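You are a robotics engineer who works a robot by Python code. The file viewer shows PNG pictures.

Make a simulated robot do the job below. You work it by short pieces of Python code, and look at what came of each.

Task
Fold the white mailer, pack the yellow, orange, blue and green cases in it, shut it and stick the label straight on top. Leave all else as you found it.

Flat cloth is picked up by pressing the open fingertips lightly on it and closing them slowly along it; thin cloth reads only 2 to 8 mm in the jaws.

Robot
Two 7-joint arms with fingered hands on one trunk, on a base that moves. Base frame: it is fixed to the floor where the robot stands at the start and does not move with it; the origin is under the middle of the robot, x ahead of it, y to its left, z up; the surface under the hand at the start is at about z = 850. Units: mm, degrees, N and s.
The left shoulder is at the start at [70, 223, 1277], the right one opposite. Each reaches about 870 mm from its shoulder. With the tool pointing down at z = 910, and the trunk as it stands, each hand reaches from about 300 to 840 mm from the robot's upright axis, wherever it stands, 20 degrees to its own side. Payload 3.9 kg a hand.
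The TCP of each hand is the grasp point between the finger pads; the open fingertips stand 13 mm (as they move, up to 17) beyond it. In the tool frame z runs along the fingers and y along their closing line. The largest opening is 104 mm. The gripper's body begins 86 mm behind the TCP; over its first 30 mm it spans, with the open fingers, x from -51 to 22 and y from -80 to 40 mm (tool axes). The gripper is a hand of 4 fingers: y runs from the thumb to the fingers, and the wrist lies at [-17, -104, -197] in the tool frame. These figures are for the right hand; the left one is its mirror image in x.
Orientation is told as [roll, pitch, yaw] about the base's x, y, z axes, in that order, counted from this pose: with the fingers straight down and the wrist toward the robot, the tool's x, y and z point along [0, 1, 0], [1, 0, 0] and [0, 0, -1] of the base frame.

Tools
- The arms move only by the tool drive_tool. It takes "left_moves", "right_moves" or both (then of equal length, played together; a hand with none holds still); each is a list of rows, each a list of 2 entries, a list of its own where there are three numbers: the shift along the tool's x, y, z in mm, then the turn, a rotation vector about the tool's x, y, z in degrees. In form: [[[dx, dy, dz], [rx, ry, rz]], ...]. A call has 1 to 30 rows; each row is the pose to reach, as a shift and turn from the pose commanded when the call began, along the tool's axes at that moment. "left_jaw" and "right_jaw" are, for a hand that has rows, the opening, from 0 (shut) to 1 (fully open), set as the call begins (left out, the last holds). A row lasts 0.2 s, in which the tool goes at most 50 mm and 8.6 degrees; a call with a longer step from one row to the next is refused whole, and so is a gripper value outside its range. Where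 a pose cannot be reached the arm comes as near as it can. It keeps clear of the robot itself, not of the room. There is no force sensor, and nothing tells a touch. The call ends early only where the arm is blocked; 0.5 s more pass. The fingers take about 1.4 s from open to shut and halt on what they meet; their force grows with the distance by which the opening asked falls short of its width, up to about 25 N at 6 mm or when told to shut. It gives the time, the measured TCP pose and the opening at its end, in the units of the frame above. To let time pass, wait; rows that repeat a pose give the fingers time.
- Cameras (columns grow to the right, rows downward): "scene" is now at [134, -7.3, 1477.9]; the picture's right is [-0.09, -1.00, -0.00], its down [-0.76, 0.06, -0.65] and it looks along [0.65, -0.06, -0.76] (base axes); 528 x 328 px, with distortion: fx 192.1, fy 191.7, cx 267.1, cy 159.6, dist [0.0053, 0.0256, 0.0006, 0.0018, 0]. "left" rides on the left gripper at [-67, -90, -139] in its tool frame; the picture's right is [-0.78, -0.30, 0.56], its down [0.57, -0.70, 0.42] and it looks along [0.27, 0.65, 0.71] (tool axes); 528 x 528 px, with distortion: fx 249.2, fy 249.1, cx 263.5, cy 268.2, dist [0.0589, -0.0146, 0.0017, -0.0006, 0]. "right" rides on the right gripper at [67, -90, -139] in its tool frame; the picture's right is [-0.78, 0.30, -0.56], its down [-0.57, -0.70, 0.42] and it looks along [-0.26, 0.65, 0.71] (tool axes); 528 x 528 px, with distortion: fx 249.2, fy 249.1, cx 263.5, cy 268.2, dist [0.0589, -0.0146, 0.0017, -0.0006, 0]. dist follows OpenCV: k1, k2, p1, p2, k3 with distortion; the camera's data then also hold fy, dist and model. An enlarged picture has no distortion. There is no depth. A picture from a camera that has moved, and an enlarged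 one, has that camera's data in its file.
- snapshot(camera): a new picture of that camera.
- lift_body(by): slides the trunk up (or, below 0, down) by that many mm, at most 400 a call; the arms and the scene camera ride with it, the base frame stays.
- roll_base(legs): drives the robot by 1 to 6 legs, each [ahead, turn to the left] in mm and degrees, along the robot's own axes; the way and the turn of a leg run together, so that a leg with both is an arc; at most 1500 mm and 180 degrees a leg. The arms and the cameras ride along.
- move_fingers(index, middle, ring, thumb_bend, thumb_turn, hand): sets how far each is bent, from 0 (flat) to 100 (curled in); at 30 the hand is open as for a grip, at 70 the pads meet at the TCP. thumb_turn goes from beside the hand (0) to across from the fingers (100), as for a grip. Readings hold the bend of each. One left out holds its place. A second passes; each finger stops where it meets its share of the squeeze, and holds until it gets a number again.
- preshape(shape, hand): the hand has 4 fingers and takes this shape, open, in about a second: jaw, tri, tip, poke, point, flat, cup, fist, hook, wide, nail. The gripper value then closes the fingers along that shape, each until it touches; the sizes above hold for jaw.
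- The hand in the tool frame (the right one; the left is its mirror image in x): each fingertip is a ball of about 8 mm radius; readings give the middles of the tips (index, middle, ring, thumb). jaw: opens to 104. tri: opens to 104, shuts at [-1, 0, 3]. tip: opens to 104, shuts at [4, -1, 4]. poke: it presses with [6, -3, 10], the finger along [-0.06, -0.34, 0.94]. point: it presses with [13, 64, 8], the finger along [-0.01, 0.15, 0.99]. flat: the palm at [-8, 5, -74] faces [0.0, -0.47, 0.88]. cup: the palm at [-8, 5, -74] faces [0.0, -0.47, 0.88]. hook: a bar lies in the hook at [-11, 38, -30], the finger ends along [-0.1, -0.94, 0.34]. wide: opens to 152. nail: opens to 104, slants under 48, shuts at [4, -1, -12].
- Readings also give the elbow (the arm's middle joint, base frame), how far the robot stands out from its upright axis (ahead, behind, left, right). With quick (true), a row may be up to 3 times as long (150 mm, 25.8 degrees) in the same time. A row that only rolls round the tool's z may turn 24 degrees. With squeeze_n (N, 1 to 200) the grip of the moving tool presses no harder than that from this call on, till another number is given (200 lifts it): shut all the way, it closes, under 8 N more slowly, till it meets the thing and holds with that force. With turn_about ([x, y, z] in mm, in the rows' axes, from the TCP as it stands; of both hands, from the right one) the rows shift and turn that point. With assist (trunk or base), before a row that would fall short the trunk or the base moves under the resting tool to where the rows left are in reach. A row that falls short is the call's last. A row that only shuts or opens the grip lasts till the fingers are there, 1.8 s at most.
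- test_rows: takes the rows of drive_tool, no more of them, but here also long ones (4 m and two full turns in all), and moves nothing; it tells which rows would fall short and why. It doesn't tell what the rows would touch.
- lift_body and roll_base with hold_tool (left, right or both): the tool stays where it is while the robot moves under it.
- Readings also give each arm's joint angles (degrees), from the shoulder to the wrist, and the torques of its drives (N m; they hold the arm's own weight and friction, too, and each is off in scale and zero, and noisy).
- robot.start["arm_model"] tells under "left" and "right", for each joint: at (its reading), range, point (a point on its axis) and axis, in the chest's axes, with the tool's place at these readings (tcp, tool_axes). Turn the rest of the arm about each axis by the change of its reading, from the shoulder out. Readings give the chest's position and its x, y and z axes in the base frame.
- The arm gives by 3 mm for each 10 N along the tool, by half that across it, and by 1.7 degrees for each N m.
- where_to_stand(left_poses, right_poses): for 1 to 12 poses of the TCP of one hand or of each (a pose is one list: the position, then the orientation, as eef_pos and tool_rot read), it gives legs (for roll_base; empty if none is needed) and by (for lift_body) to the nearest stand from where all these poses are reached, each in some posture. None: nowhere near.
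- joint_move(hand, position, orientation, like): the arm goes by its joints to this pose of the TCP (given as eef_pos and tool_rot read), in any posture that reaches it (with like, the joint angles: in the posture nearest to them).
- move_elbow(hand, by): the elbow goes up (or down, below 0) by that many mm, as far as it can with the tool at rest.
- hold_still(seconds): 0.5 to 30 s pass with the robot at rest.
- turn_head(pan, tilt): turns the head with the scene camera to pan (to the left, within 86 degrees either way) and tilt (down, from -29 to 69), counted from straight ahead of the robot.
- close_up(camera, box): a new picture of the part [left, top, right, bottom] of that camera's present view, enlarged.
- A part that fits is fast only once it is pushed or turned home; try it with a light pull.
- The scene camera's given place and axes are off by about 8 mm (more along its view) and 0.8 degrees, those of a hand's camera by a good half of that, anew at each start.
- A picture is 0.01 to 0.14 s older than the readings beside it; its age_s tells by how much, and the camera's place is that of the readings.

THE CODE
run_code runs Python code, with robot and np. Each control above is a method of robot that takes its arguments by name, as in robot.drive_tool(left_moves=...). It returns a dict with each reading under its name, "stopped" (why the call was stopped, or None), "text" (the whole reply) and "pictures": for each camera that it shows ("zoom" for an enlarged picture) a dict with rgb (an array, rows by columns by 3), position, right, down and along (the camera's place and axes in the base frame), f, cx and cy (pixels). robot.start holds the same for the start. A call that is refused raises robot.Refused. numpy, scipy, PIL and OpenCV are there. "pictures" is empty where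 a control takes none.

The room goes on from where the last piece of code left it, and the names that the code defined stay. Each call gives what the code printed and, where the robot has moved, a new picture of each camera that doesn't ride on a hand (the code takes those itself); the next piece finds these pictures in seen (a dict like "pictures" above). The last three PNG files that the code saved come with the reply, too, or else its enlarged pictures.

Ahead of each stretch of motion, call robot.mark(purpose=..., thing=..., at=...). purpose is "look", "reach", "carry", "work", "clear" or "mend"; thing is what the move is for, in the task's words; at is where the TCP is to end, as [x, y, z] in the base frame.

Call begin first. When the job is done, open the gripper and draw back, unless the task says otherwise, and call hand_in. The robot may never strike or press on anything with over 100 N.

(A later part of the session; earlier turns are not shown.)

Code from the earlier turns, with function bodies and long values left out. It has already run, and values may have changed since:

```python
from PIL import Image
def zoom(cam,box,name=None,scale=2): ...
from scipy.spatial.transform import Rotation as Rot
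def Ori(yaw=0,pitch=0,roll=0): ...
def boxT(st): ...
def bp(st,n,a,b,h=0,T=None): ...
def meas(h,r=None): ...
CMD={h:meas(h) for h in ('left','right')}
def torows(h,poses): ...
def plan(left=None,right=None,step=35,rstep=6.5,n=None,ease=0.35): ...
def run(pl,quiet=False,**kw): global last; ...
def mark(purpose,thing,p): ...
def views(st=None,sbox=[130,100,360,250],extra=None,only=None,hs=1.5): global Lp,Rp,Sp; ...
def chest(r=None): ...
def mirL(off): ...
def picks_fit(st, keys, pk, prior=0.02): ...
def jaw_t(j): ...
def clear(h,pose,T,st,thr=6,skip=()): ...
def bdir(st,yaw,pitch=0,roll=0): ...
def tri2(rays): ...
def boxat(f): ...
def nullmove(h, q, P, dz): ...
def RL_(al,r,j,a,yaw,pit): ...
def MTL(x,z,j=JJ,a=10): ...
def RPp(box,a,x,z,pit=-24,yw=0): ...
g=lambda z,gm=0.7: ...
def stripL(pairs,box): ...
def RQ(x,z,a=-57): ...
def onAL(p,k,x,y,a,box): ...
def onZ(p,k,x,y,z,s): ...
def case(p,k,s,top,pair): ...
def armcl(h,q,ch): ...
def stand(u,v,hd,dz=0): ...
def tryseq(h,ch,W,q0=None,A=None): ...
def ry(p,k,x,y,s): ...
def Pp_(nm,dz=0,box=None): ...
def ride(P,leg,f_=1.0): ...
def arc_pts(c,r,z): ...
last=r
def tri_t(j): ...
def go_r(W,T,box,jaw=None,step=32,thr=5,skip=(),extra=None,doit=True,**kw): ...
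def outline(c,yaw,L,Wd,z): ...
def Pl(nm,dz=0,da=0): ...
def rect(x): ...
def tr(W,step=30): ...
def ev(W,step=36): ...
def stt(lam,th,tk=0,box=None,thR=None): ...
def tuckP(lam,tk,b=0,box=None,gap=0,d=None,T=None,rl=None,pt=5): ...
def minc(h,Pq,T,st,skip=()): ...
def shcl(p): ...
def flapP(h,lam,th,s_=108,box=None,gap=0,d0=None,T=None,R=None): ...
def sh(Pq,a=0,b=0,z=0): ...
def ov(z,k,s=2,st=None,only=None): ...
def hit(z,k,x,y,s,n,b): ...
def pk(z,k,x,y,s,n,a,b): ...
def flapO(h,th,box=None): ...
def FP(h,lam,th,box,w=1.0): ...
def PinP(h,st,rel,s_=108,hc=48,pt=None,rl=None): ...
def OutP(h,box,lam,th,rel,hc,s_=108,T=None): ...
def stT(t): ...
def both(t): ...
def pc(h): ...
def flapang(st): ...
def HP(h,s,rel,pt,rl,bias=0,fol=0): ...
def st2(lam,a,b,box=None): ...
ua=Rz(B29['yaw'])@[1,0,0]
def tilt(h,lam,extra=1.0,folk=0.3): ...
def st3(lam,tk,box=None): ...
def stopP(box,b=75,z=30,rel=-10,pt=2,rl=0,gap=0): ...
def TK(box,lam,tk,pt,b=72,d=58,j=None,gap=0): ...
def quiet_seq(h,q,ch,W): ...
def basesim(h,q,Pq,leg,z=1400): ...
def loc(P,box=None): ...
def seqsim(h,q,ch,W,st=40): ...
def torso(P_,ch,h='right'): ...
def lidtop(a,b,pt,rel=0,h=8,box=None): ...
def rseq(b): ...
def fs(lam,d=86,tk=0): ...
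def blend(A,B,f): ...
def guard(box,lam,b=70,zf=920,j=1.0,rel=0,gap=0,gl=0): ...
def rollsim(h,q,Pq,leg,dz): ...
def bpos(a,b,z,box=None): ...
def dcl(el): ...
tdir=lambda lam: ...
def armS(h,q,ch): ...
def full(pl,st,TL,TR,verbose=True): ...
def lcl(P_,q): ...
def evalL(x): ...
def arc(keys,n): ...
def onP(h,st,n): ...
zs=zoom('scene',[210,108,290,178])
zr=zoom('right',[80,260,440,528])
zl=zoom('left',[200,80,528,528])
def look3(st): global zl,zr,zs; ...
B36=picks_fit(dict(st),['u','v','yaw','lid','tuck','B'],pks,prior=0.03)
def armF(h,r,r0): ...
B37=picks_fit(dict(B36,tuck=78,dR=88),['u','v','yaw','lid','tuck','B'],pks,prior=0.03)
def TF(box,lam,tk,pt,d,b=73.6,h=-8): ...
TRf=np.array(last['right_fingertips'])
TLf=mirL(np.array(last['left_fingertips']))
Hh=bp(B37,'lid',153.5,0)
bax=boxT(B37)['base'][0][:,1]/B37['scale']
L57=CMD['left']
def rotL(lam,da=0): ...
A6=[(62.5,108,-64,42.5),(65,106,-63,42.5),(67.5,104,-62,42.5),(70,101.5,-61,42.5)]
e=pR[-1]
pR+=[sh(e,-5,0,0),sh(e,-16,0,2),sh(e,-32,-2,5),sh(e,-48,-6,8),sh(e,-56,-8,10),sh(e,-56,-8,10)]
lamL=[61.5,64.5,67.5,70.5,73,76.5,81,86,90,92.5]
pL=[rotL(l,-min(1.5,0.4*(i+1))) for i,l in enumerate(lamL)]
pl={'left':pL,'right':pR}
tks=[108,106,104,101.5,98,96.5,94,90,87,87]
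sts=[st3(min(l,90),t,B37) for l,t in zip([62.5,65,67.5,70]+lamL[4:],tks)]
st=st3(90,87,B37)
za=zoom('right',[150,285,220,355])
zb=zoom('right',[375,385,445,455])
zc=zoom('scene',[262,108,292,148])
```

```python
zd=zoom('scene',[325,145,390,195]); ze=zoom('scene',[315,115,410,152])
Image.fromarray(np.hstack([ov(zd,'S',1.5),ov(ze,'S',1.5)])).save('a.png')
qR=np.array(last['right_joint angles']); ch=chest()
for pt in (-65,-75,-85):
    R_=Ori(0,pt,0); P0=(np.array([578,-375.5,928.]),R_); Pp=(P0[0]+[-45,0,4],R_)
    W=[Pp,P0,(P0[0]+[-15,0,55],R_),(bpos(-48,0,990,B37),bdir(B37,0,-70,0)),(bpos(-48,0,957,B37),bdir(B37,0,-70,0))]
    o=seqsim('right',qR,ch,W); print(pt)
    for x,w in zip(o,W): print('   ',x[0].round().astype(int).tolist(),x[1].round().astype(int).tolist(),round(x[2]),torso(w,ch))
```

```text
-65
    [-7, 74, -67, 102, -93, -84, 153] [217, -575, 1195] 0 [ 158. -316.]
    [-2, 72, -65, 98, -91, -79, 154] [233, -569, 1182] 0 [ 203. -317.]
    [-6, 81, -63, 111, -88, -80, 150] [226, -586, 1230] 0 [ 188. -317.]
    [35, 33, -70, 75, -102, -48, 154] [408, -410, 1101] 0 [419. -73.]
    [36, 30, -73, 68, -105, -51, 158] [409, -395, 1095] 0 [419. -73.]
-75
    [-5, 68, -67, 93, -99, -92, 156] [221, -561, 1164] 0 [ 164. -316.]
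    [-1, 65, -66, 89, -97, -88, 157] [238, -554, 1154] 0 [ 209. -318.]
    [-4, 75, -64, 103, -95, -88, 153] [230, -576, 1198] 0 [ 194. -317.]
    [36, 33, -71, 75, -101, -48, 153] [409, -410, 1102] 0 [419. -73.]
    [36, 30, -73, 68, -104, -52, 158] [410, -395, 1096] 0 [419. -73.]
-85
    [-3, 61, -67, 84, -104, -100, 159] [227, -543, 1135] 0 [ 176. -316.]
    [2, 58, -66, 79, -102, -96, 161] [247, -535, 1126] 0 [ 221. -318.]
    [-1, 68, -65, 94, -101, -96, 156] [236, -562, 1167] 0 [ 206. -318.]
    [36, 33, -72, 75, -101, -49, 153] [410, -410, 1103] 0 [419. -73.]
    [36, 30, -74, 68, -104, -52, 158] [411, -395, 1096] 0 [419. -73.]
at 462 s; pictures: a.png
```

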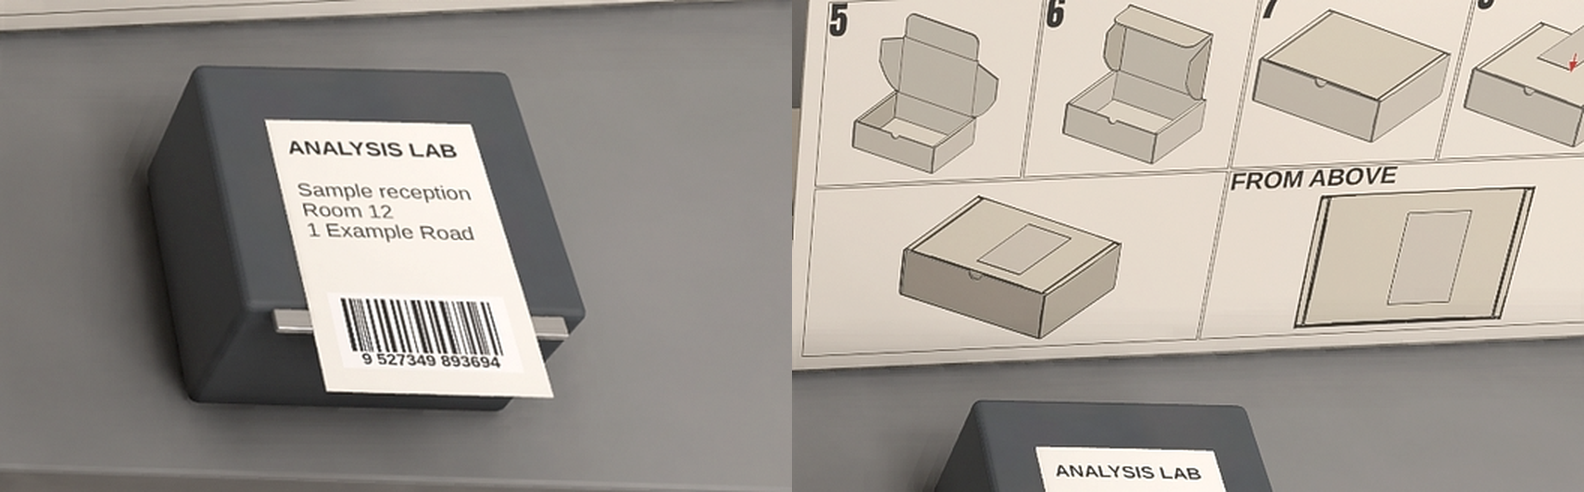

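```python
zf=zoom('scene',[368,124,410,148]); zg=zoom('scene',[322,124,364,148])
Image.fromarray(ov(zf,'S',2.5)).save('a.png'); Image.fromarray(ov(zg,'S',2.5)).save('b.png')
zh=zoom('scene',[315,62,445,152]); Image.fromarray(ov(zh,'S',3)).save('c.png')
```

```text
at 466 s; pictures: a.png, b.png, c.png
```

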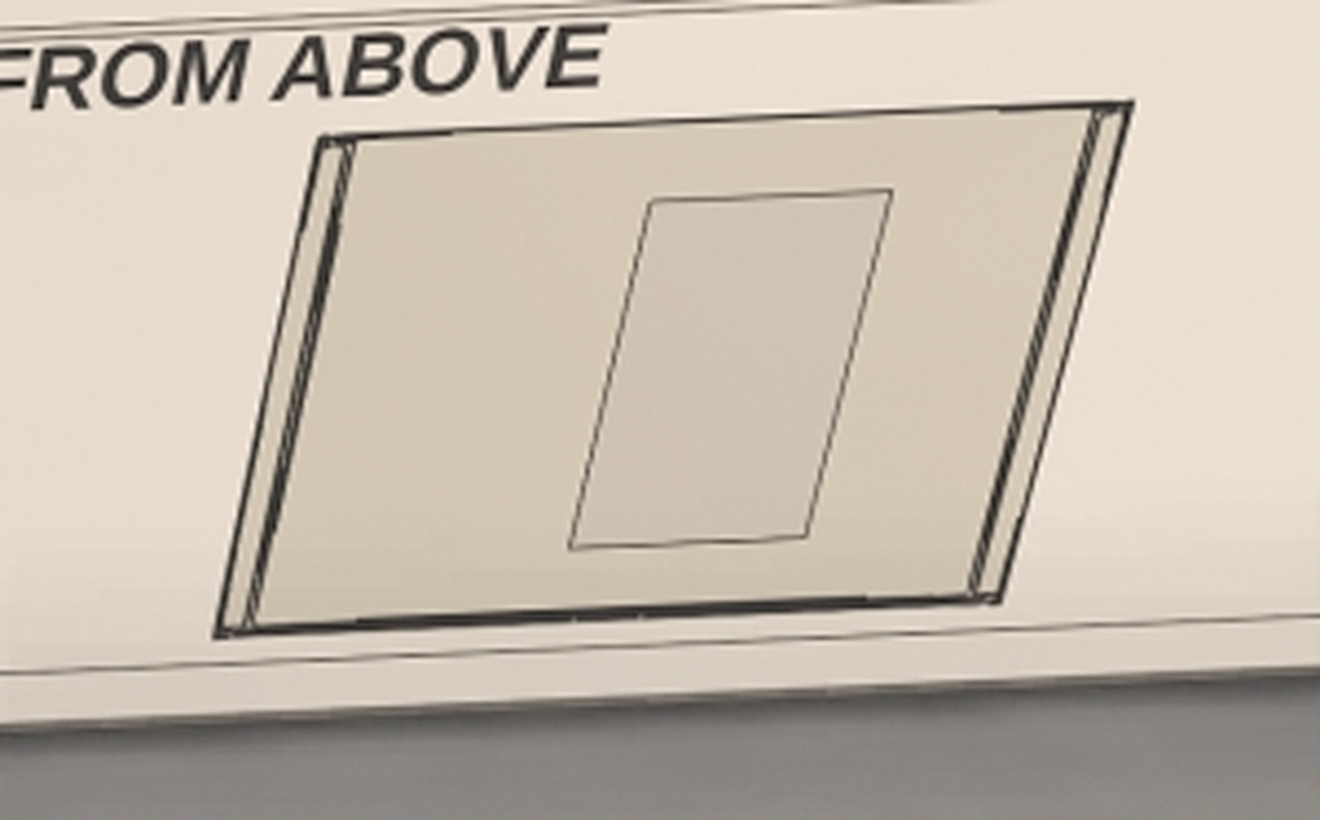

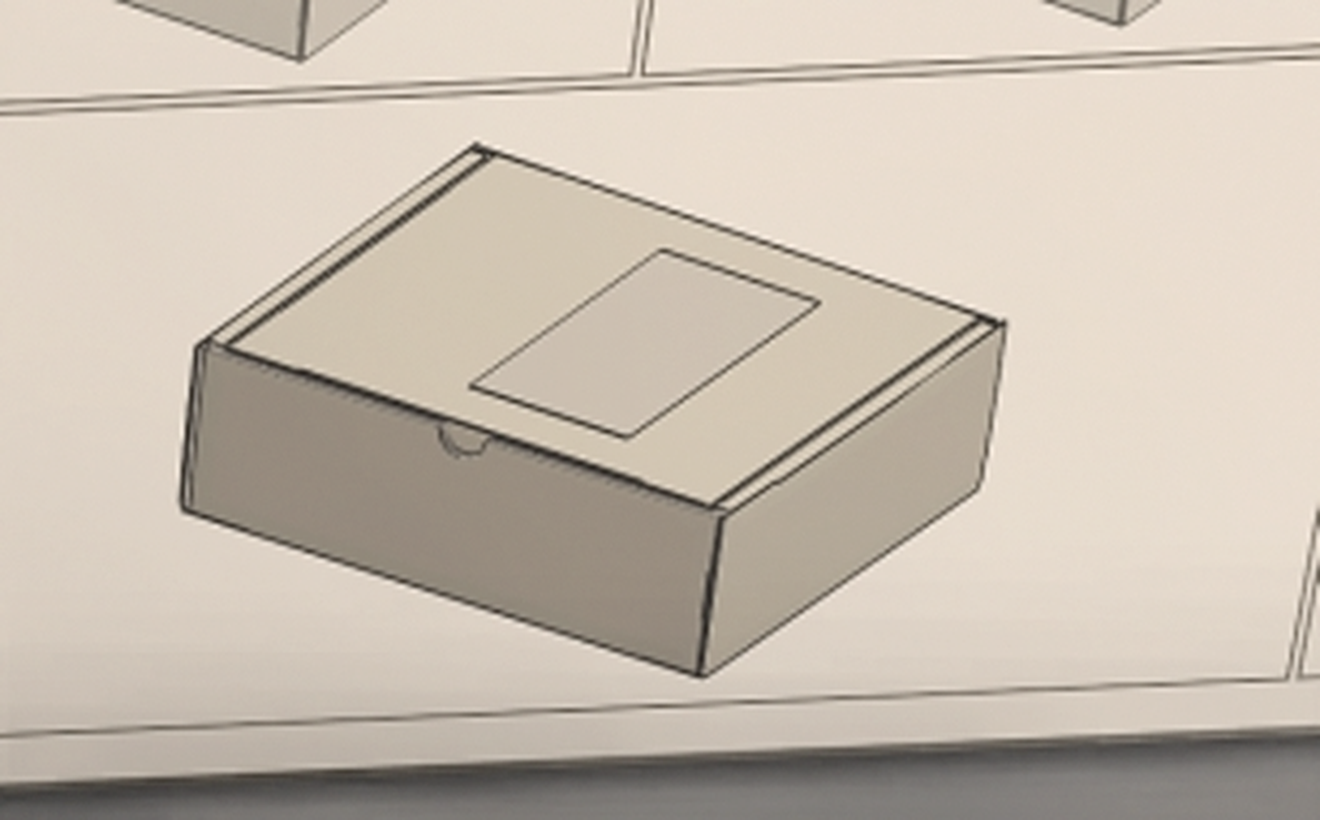

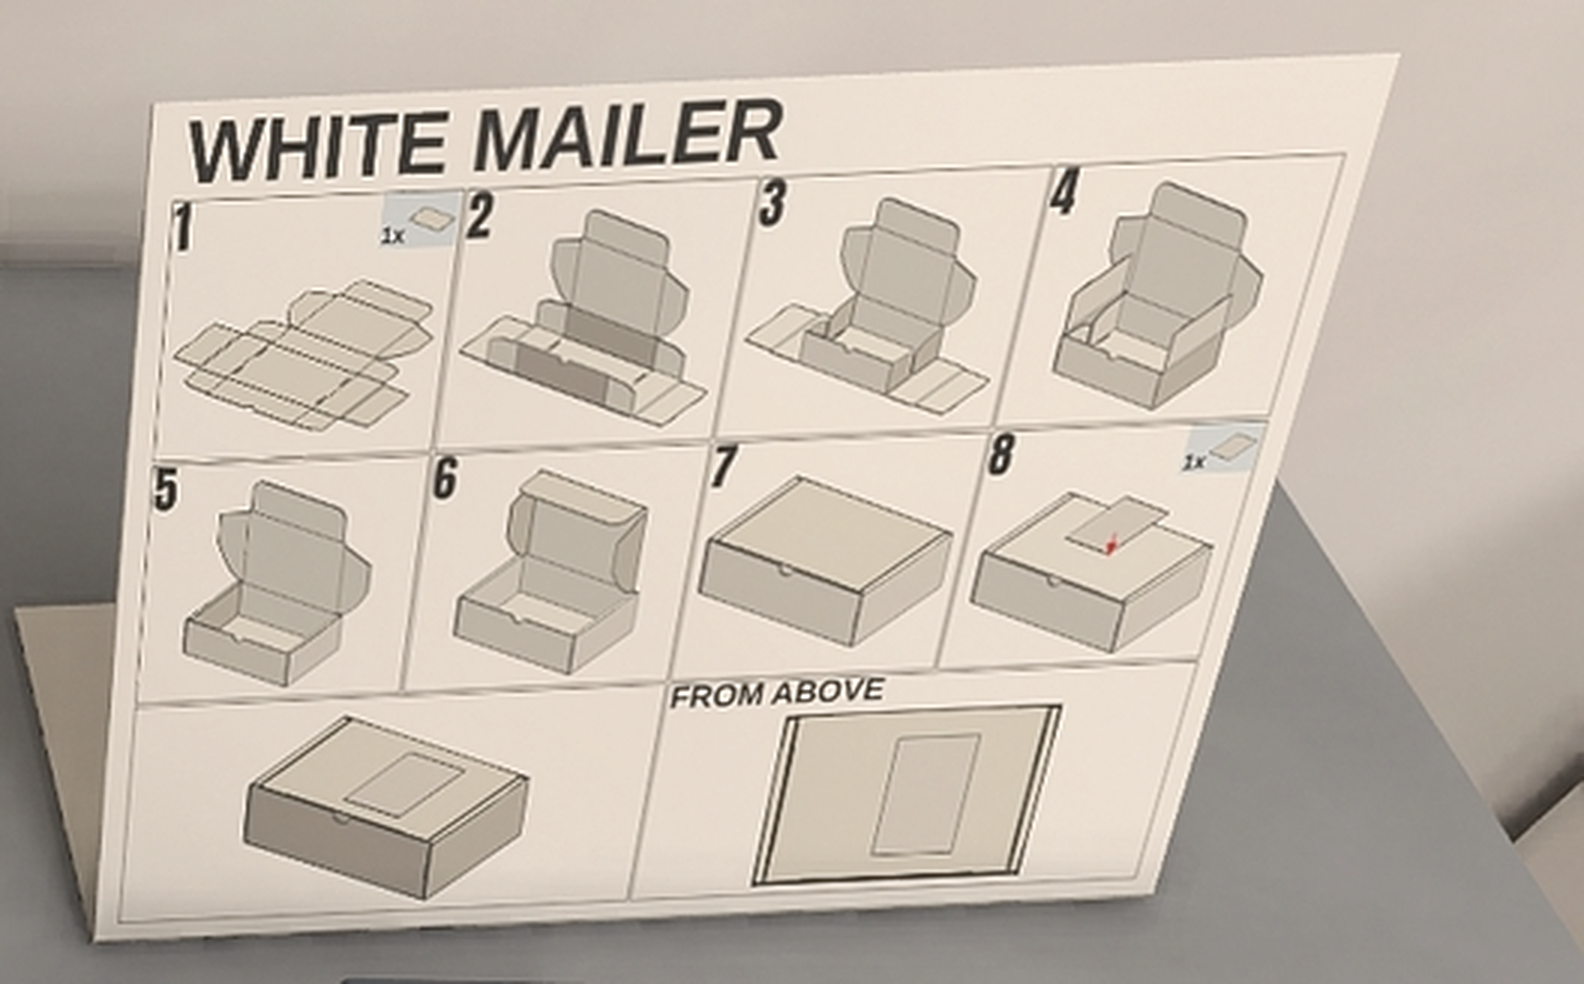

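```python
import cv2
Hm=cv2.getPerspectiveTransform(np.float32([[321,137],[1132,103],[998,602],[216,636]]),np.float32([[83,126.5],[83,-126.5],[-83,-126.5],[-83,126.5]]))
Q=cv2.perspectiveTransform(np.float32([[[651,202],[892,190],[806,537],[570,548]]]),Hm)[0]; print(Q.round(1),Q.mean(0).round(1))
pks=[pk(zs,'S',1050,349,2.5,'lid',310.5,-113),pk(zs,'S',822,80,2.5,'lid',153.5,-113),pk(zs,'S',440,639,2.5,'lid',310.5,113),
 pk(zs,'S',425,652,2.5,'F',-154.2,121),pk(zs,'S',1079,343,2.5,'F',-154.2,-121),pk(zs,'S',457,782,2.5,'base',-80.5,123.3),pk(zs,'S',1075,480,2.5,'base',-80.5,-123.3),
 pk(zs,'S',737,508,2.5,'F',-154.2,11.5),pk(zs,'S',799,480,2.5,'F',-154.2,-11.5),
 pk(zr,'R',986-792,255,1.5,'F',-154.2,121),pk(zr,'R',1431-792,540,1.5,'F',-154.2,-121),pk(zr,'R',846-792,439,1.5,'base',-80.5,123.3),pk(zr,'R',1361-792,698,1.5,'base',-80.5,-123.3),
 pk(zl,'L',704,40,1.5,'lid',153.5,-113)]
B38=picks_fit(dict(st),['u','v','yaw','lid','B'],pks,prior=0.03)
print('lam',B38['lid']+B38['B']-90,loc(bp(B38,'lid',153.5,0),B38).round(1),loc(bp(B38,'lid',310.5,0),B38).round(1)); print(onP('left',B38,'lid').reshape(-1,3))
C4=[onZ(zd,'S',x,y,928,1.5) for x,y in [(265,120),(472,124),(553,397),(326,391)]]; print(np.round(C4,1),np.mean(C4,0).round(1))
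```

```text
[[ 57.3  17.9]
 [ 57.9 -57.6]
 [-57.5 -58.2]
 [-57.8  17.7]] [ -0.  -20.1]
{'u': 773.2, 'v': 21.4, 'yaw': 33.0, 'lid': 91.7, 'B': 88.3} [1.1 0.2 1.2 0.7 1.  0.4 0.4 0.8 1.  1.5 0.1 0.8 2.1 3.7]
lam 89.99340687786304 [ 83.3  -0.3 927.4] [-75.8   0.3 927.4]
[[138.7  51.1  -0.2]
 [137.5  73.8   0.8]
 [138.   97.4  -3.5]
 [252.9  63.4  -8.6]]
[[ 683.  -336.8  928. ]
 [ 683.5 -413.3  928. ]
 [ 569.3 -412.7  928. ]
 [ 568.9 -336.6  928. ]] [ 626.2 -374.9  928. ]
at 466 s; pictures: none, as the robot has not moved
```

```python
Rl=Ori(0.2,-80,0); Lp0=(np.array([575.5,-375,928.]),Rl); Lpre=(Lp0[0]+[-42,0,2],Rl)
Lw3=(bpos(62,-22,995,B38),bdir(B38,-10,18,0))
pR=plan(right=[(np.array([545,-270,945.]),Ori(8,-75,0)),Lpre],step=42,rstep=7.5)['right']; n=len(pR)
pL=plan(left=[sh(CMD['left'],3,-2,24),(bpos(50,25,985,B38),bdir(B38,-5,11,0)),Lw3],step=30,rstep=6)['left']
pl={'left':pL+[Lw3]*(n-len(pL)),'right':pR}
TLs=[jaw_t(max(0.05,1-0.14*i)) for i in range(n)]
full(pl,B38,TLs,tri_t(.3)); print([clear('right',P_,tri_t(.3),None,25) for P_ in pR[-4:]],clear('right',Lp0,tri_t(.3),None,10))
print(robot.test_rows(left_moves=torows('left',pl['left']),right_moves=torows('right',pl['right']))['text'][:300])
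```

```text
0 LR th3-idx3:110 | l lid:th3:18 tb86 q[34, 22, -37, 87, 5, -89, 71] e0 | r F:idx3:65 tb68 q[20, 40, -73, 94, -96, -50, 136] e0 door108
 1 LR th3-idx3:147 | l lid:mid3:29 tb102 q[38, 21, -35, 85, 10, -91, 67] e0 | r F:idx3:89 tb67 q[17, 43, -73, 96, -98, -55, 136] e0 door125
 2 LR th3-idx3:189 | l lid:mid3:37 tb112 q[44, 18, -33, 77, 16, -92, 62] e0 | r F:idx3:116 tb66 q[14, 47, -73, 99, -100, -60, 137] e0 door155
 3 LR th3-idx3:234 | l lid:mid3:43 tb118 q[50, 15, -33, 68, 21, -91, 58] e0 | r F:idx3:146 tb65 q[11, 51, -73, 100, -102, -65, 138] e0 door185
 4 LR arm-idx1:277 | l lid:mid3:45 tb121 q[56, 13, -33, 58, 25, -88, 55] e0 | r F:idx3:177 tb65 q[8, 54, -72, 101, -103, -71, 140] e0 door212
 5 LR arm-idx1:311 | l lid:mid3:47 tb123 q[56, 13, -33, 58, 25, -88, 55] e0 | r F:idx3:207 tb65 q[5, 57, -72, 100, -104, -76, 143] e0 door212
 6 LR arm-arm:320 | l lid:mid3:49 tb125 q[56, 13, -33, 58, 25, -88, 55] e0 | r oR:idx3:233 tb66 q[2, 60, -71, 99, -104, -82, 146] e0 door212
 7 LR arm-arm:320 | l lid:mid3:51 tb127 q[56, 12, -32, 58, 25, -88, 55] e0 | r oR:idx3:257 tb66 q[0, 62, -70, 97, -104, -86, 148] e0 door212
 8 LR arm-arm:320 | l lid:mid3:51 tb127 q[56, 12, -32, 58, 25, -88, 55] e0 | r oR:idx3:282 tb64 q[-2, 63, -69, 94, -103, -90, 152] e0 door213
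 9 LR arm-arm:320 | l lid:mid3:51 tb127 q[56, 12, -32, 58, 24, -88, 55] e0 | r oR:idx3:304 tb61 q[-3, 64, -68, 91, -103, -94, 155] e0 door213
10 LR arm-arm:320 | l lid:mid3:51 tb127 q[56, 12, -32, 58, 24, -88, 54] e0 | r oR:idx3:324 tb58 q[-4, 64, -67, 88, -102, -96, 158] e0 door213
[{}, {}, {}, {}] {'disp': 'th3:6'}
every row is in reach
left fingertips at the last pose, as now bent (base frame): [[864.0, -222.0, 973.0], [864.0, -199.0, 971.0], [862.0, -175.0, 976.0], [755.0, -222.0, 1010.0]]
right fingertips at the last pose, as now bent (base frame): [[402.0, -512.0, 932.0], [398.0, -530.0, 937.0], [326.0, -5
at 468 s; pictures: scene
```

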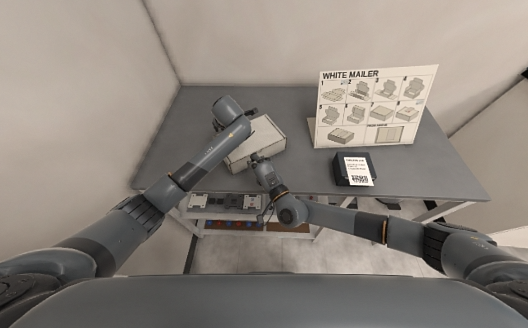

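```python
mark('reach','label',Lp0[0])
run(pl,right_jaw=0.3)
print(last['right_fingertips'])
views(B38,sbox=[200,90,400,215],only=['lid','F'])
```

```text
t=470.9 stopped=None
 left: p=[836.2  36.3 992.4] rpy=[ 0.1 17.9 23. ] w=103.7 jaw bend=[30.0, 30.0, 30.0, 30.0, 98.0] q=[ 56  13 -33  58  25 -88  55] el=[ 467.  153. 1165.]
 right: p=[ 534.4 -376.1  930.1] rpy=[ -1.9 -80.    2.3] w=30.7 tri bend=[58.0, 58.0, 95.0, 58.0, 100.0] q=[  -4   64  -67   88 -102  -96  158] el=[ 223. -555. 1148.]
 base=[138.3 -82.1] hd=2.4 chest z=1298.6
 dev left [-1.  -0.6 -2.6] [ 0.1 -0.1 -0. ]
 dev right [ 0.9 -1.1  0.1] [-0.3 -0.   0.2]
[[8.8, 22.5, 4.4], [-10.9, 23.5, 5.2], [-29.8, -6.6, -53.4], [0.7, -23.8, 3.2]]
at 471 s; pictures: scene, a.png, b.png
```

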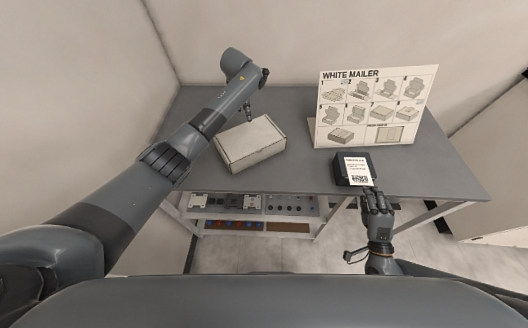

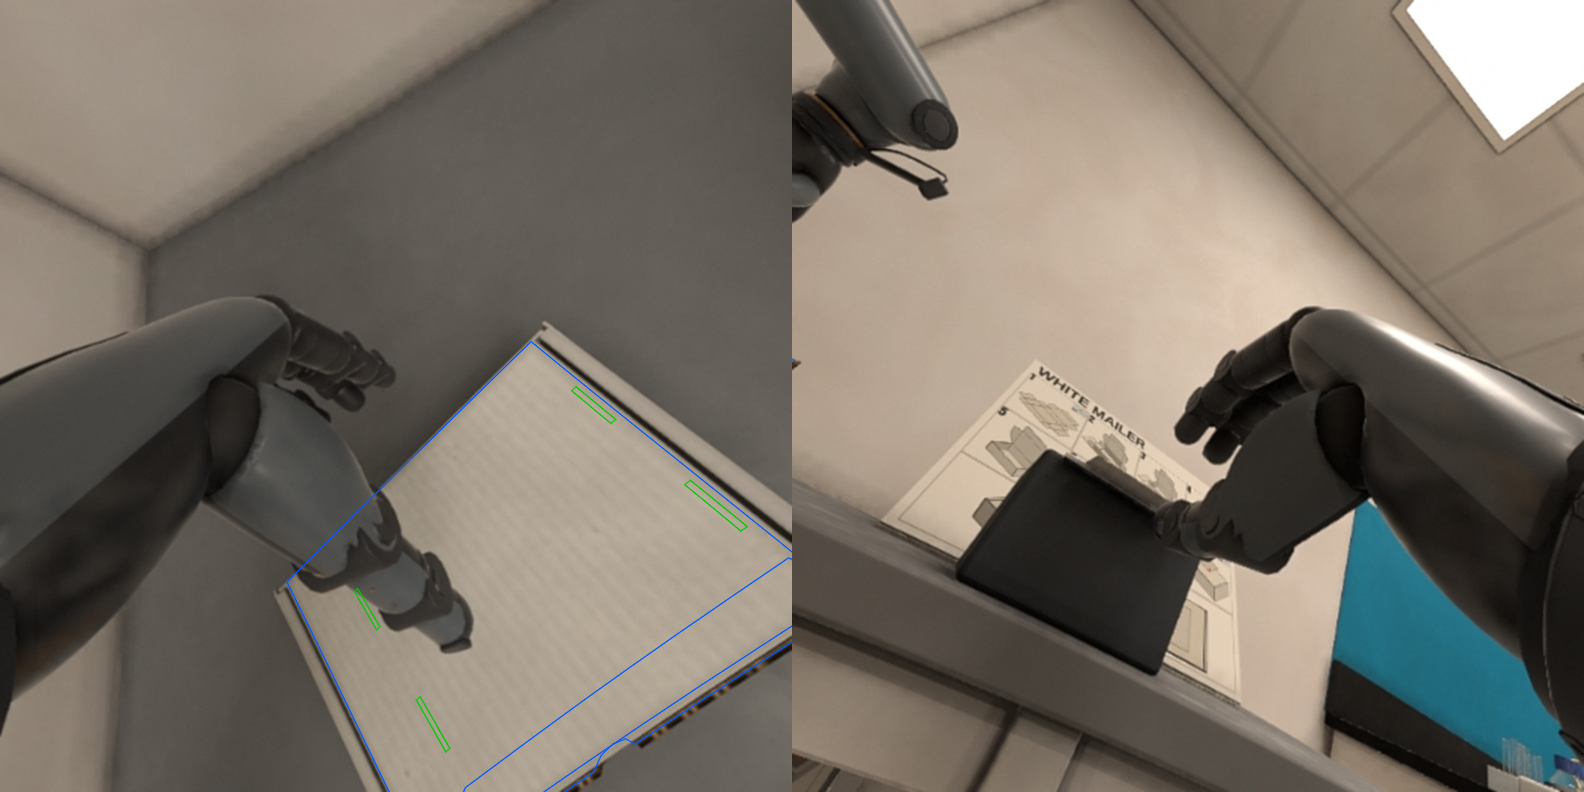

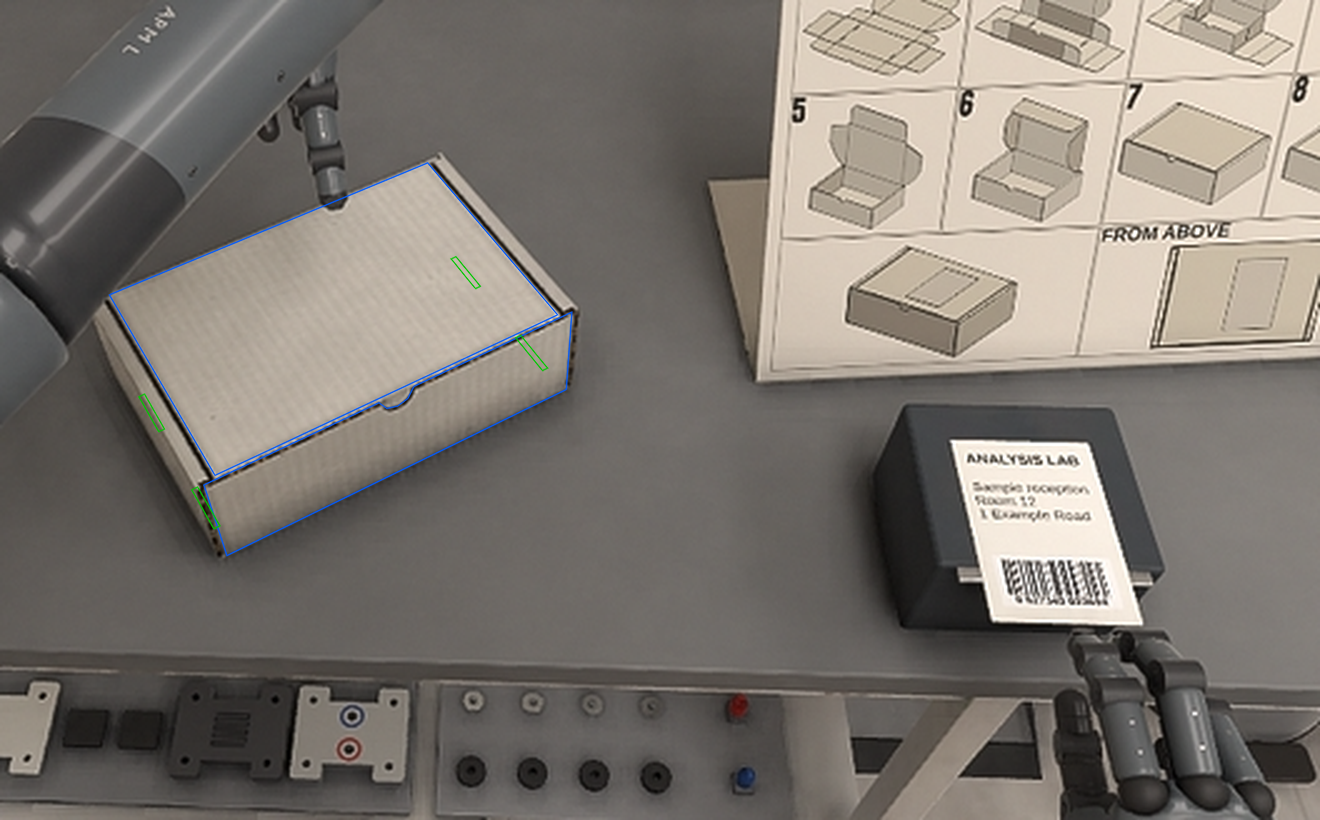

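```python
za=zoom('right',[165,280,275,390]); zd=zoom('scene',[328,148,392,198])
Image.fromarray(ov(za,'R',2)).save('a.png'); Image.fromarray(ov(zd,'S',2.5)).save('b.png')
```

```text
at 471 s; pictures: a.png, b.png
```

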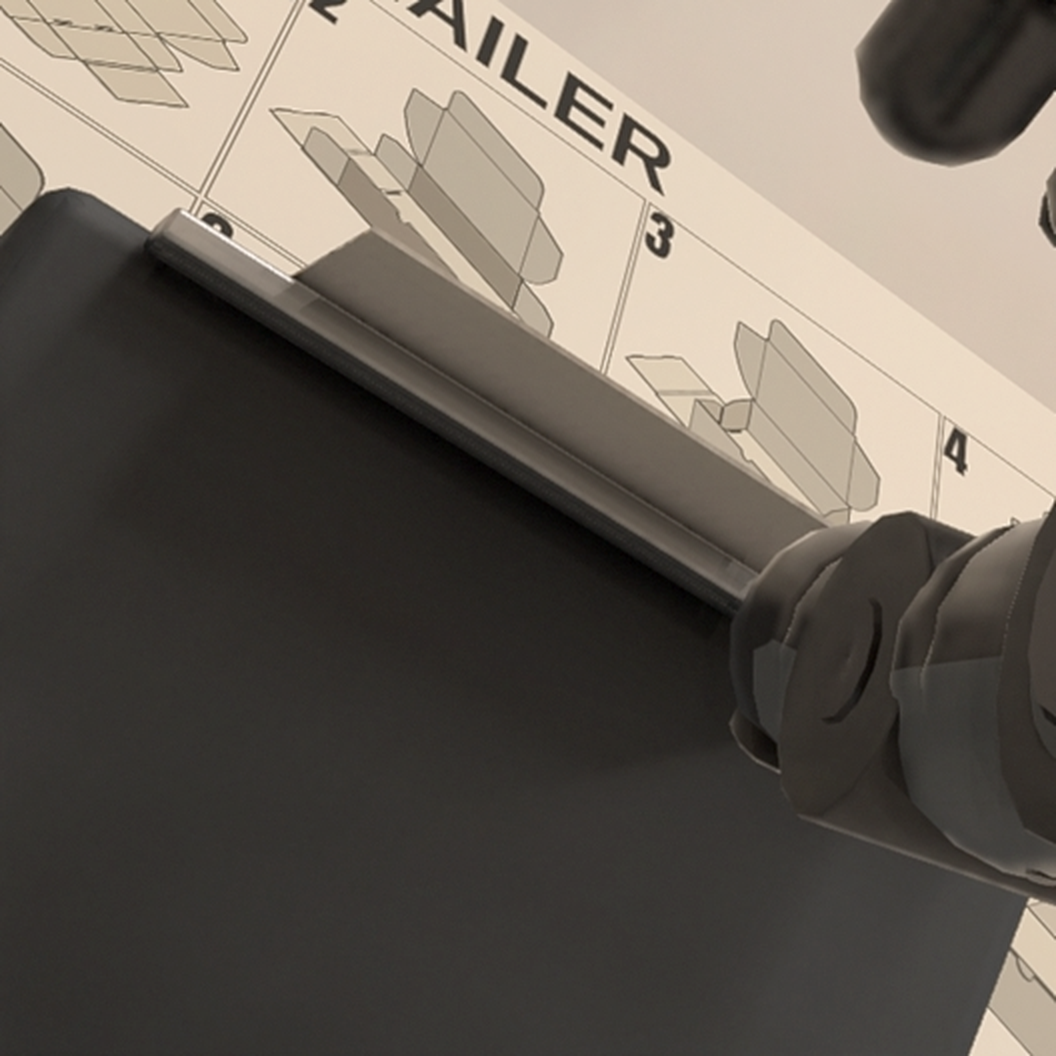

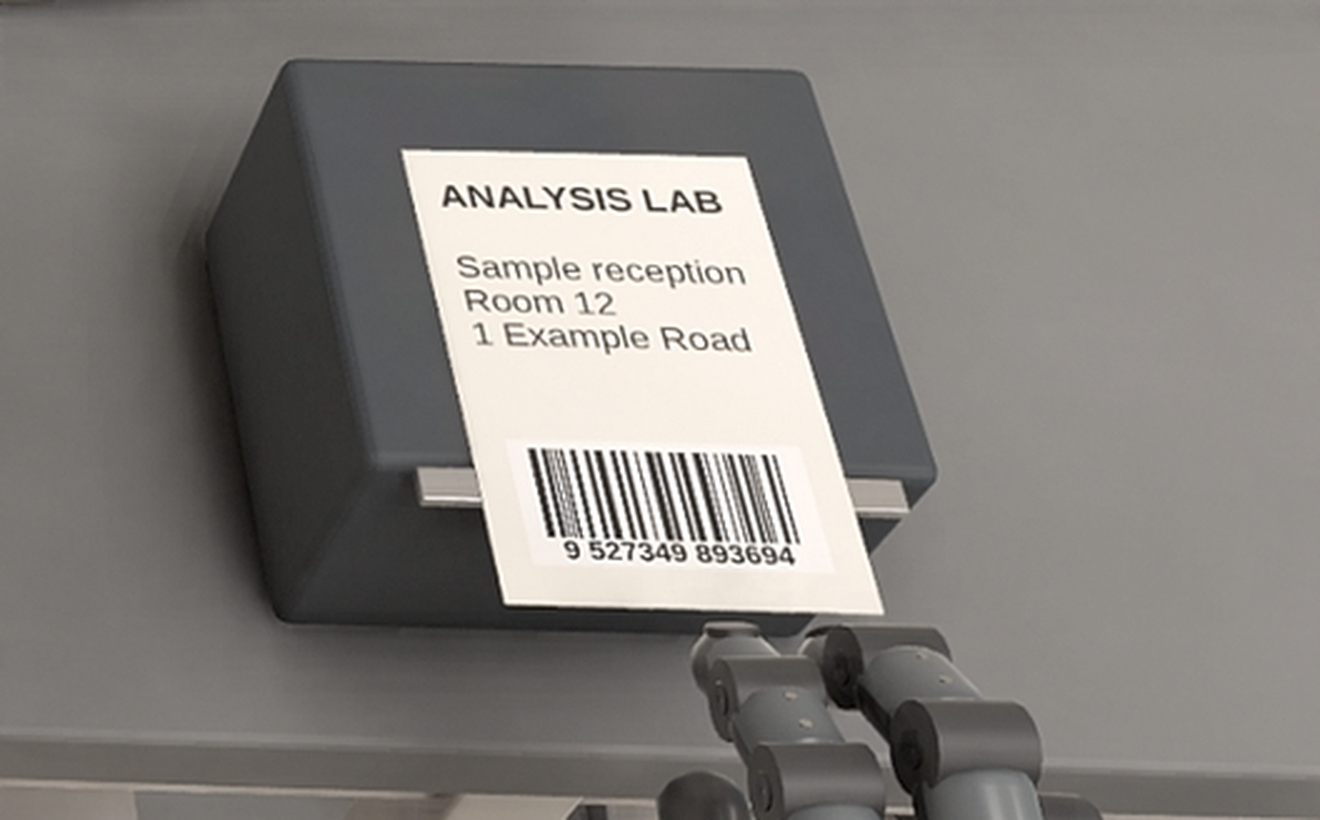

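```python
X,e=tri2([ry(za,'R',372,228,2),ry(zd,'S',504,605,2.5)]); print('corner',X.round(1),round(e,1))
Y,e=tri2([ry(za,'R',180,210,2),ry(zd,'S',421,500,2.5)]); print('bar',Y.round(1),round(e,1))
C4=np.array([onZ(zd,'S',x,y,X[2],2.5) for x,y in [(401,150),(747,157),(884,614),(504,605)]]); print(C4.round(1),C4.mean(0).round(1))
d=(C4[0]+C4[1]-C4[2]-C4[3])/2; print('len',np.linalg.norm(d).round(1),'yaw',np.degrees(np.arctan2(d[1],d[0])).round(2))
o,dd=ry(za,'R',822,522,2); print('near edge at right',(o+dd*(X[0]-o[0])/dd[0]).round(1))
```

```text
corner [ 569.2 -337.3  926.9] 0.3
bar [ 593.4 -325.5  926.8] 0.6
[[ 683.9 -337.1  926.9]
 [ 684.4 -413.7  926.9]
 [ 569.8 -413.4  926.9]
 [ 569.2 -337.1  926.9]] [ 626.8 -375.3  926.9]
len 114.6 yaw -0.1
near edge at right [ 569.2 -383.9  926.9]
at 471 s; pictures: none, as the robot has not moved
```

```python
Rl=Ori(-0.2,-80,0); Lp0=(np.array([575.4,-373.6,927.5]),Rl)
run({'right':[blend(CMD['right'],Lp0,f) for f in (.45,.85,1)]},quiet=True)
print(meas('right')[0].round(1))
run({'right':[Lp0]},right_jaw=0.0,squeeze_n=15,quiet=True); print(last['right_gripper_width'],last['right_bend'],last['right_fingertips'])
za=zoom('right',[180,250,330,400]); zd=zoom('scene',[328,148,392,198])
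Image.fromarray(ov(za,'R',2)).save('a.png'); Image.fromarray(ov(zd,'S',2.5)).save('b.png')
```

```text
dev right [-1.1 -1.7 -1.1] [-0.3 -0.   0. ]
[ 574.3 -375.3  926.4]
 dev right [-1.2 -1.6 -0.7] [-0.4 -0.1  0.1]
0.0 [70.0, 71.0, 96.0, 70.0, 100.0] [[6.9, 4.6, 4.1], [-10.9, 4.9, 3.3], [-29.7, -7.6, -54.8], [-0.2, -9.3, 3.2]]
at 474 s; pictures: scene, a.png, b.png
```

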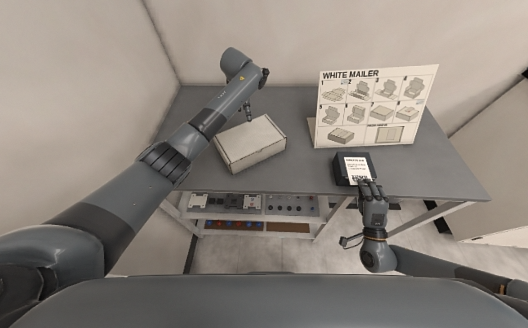

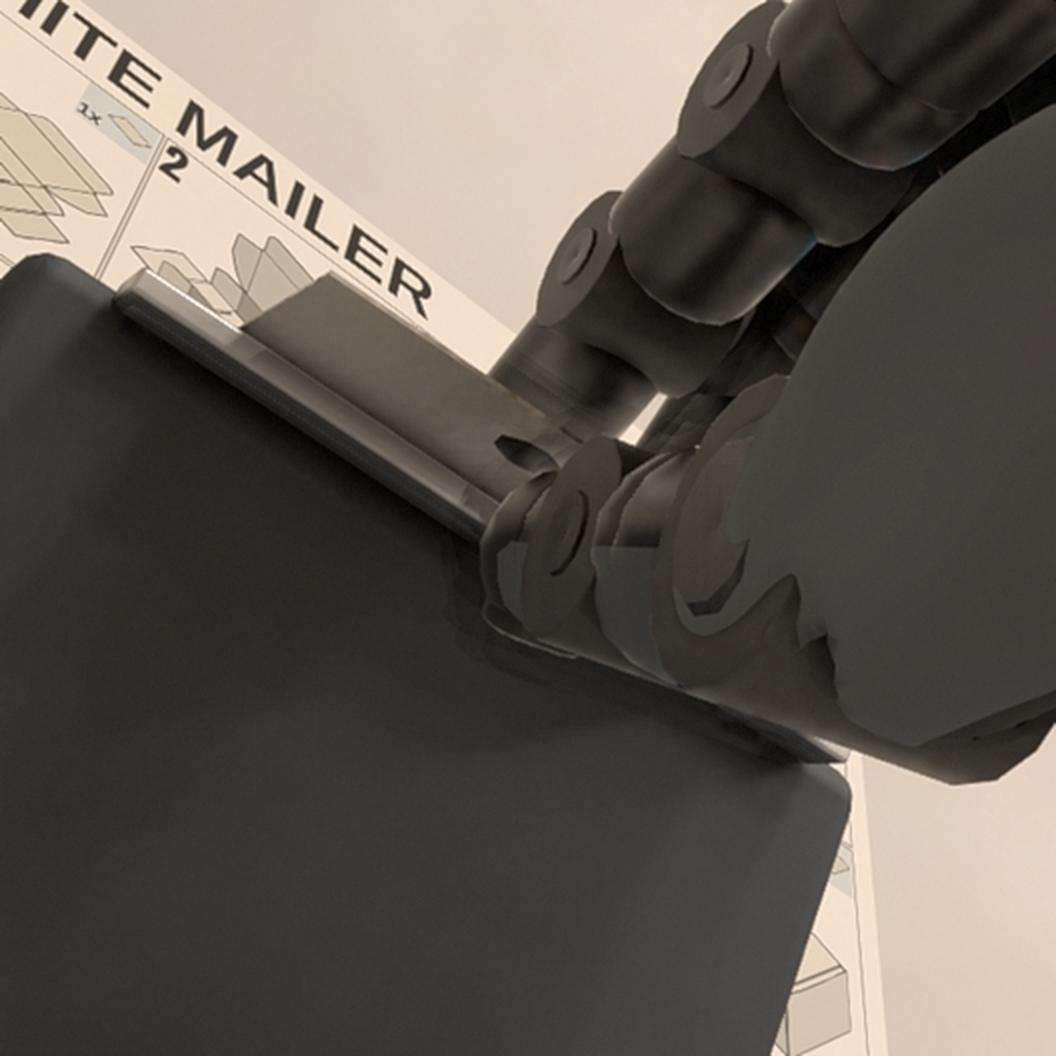

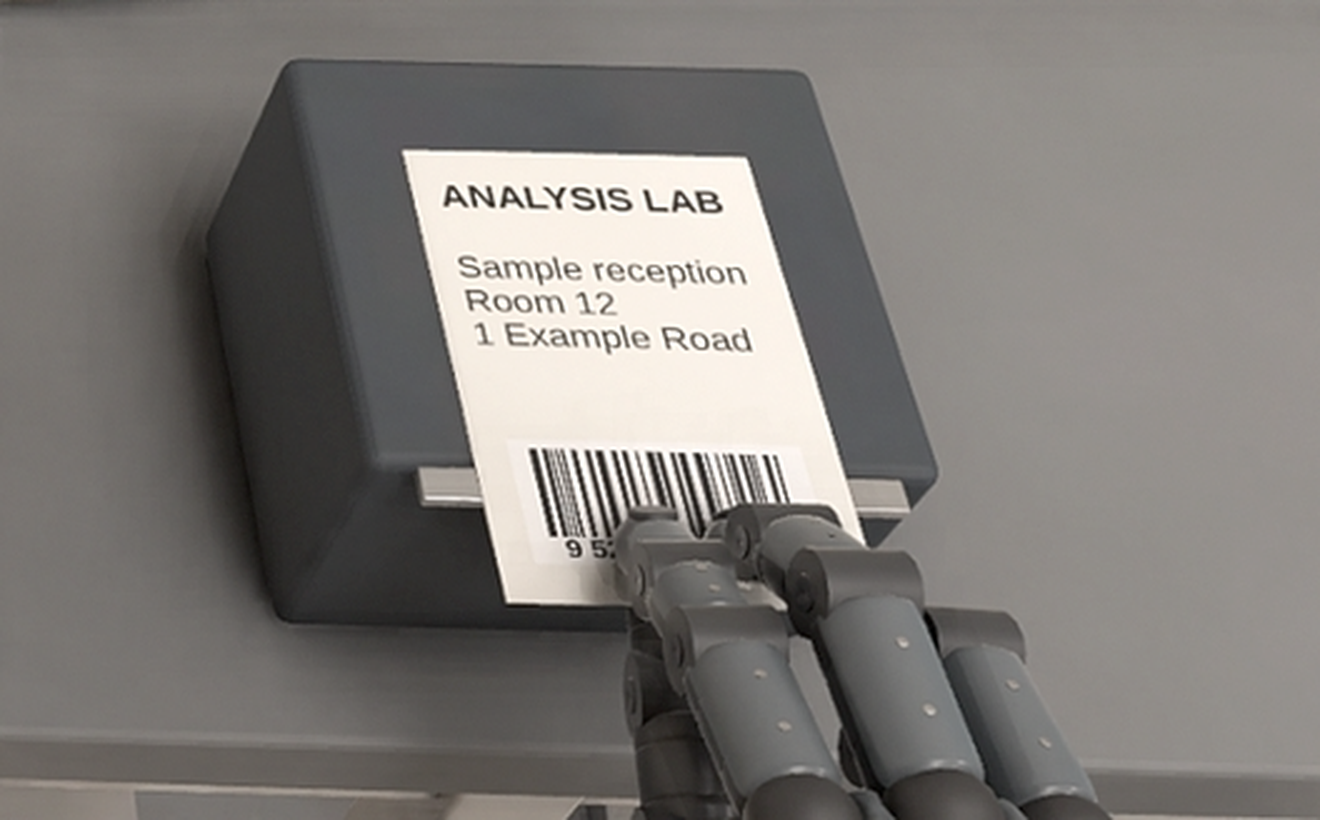

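```python
mark('carry','label',bpos(-48,-20,957,B38))
pR=[(Lp0[0]+np.array(d),Ori(-0.2,p,0)) for d,p in [((-1.5,0,3),-80),((-4,0,9),-79),((-7,1,20),-78),((-9,4,36),-77),((-8,10,55),-76)]]
run({'right':pR})
print(last['right_fingertips'],last['right_joint torques'])
za=zoom('right',[150,240,390,480]); zd=zoom('scene',[322,143,402,203])
Image.fromarray(ov(za,'R',2)).save('a.png'); Image.fromarray(ov(zd,'S',2.5)).save('b.png')
```

```text
t=475.9 stopped=None
 left: p=[836.4  36.3 992.3] rpy=[ 0.1 17.9 23. ] w=103.7 jaw bend=[30.0, 30.0, 30.0, 30.0, 98.0] q=[ 56  13 -33  58  25 -88  55] el=[ 468.  156. 1164.]
 right: p=[ 565.3 -364.2  981.3] rpy=[ -0.8 -76.1   0.5] w=0.0 tri bend=[71.0, 71.0, 100.0, 70.0, 100.0] q=[ -3  72 -64 102 -96 -88 151] el=[ 229. -572. 1181.]
 base=[138.3 -82.1] hd=2.4 chest z=1298.6
 dev right [-2.1 -0.6 -1.2] [-0.2 -0.1 -0.1]
[[7.1, 3.7, 3.4], [-11.1, 3.4, 4.1], [-30.0, -5.3, -64.0], [0.4, -7.5, 2.2]] [4.67, 9.47, 5.48, 3.92, -0.26, -0.92, 0.28]
at 476 s; pictures: scene, a.png, b.png
```

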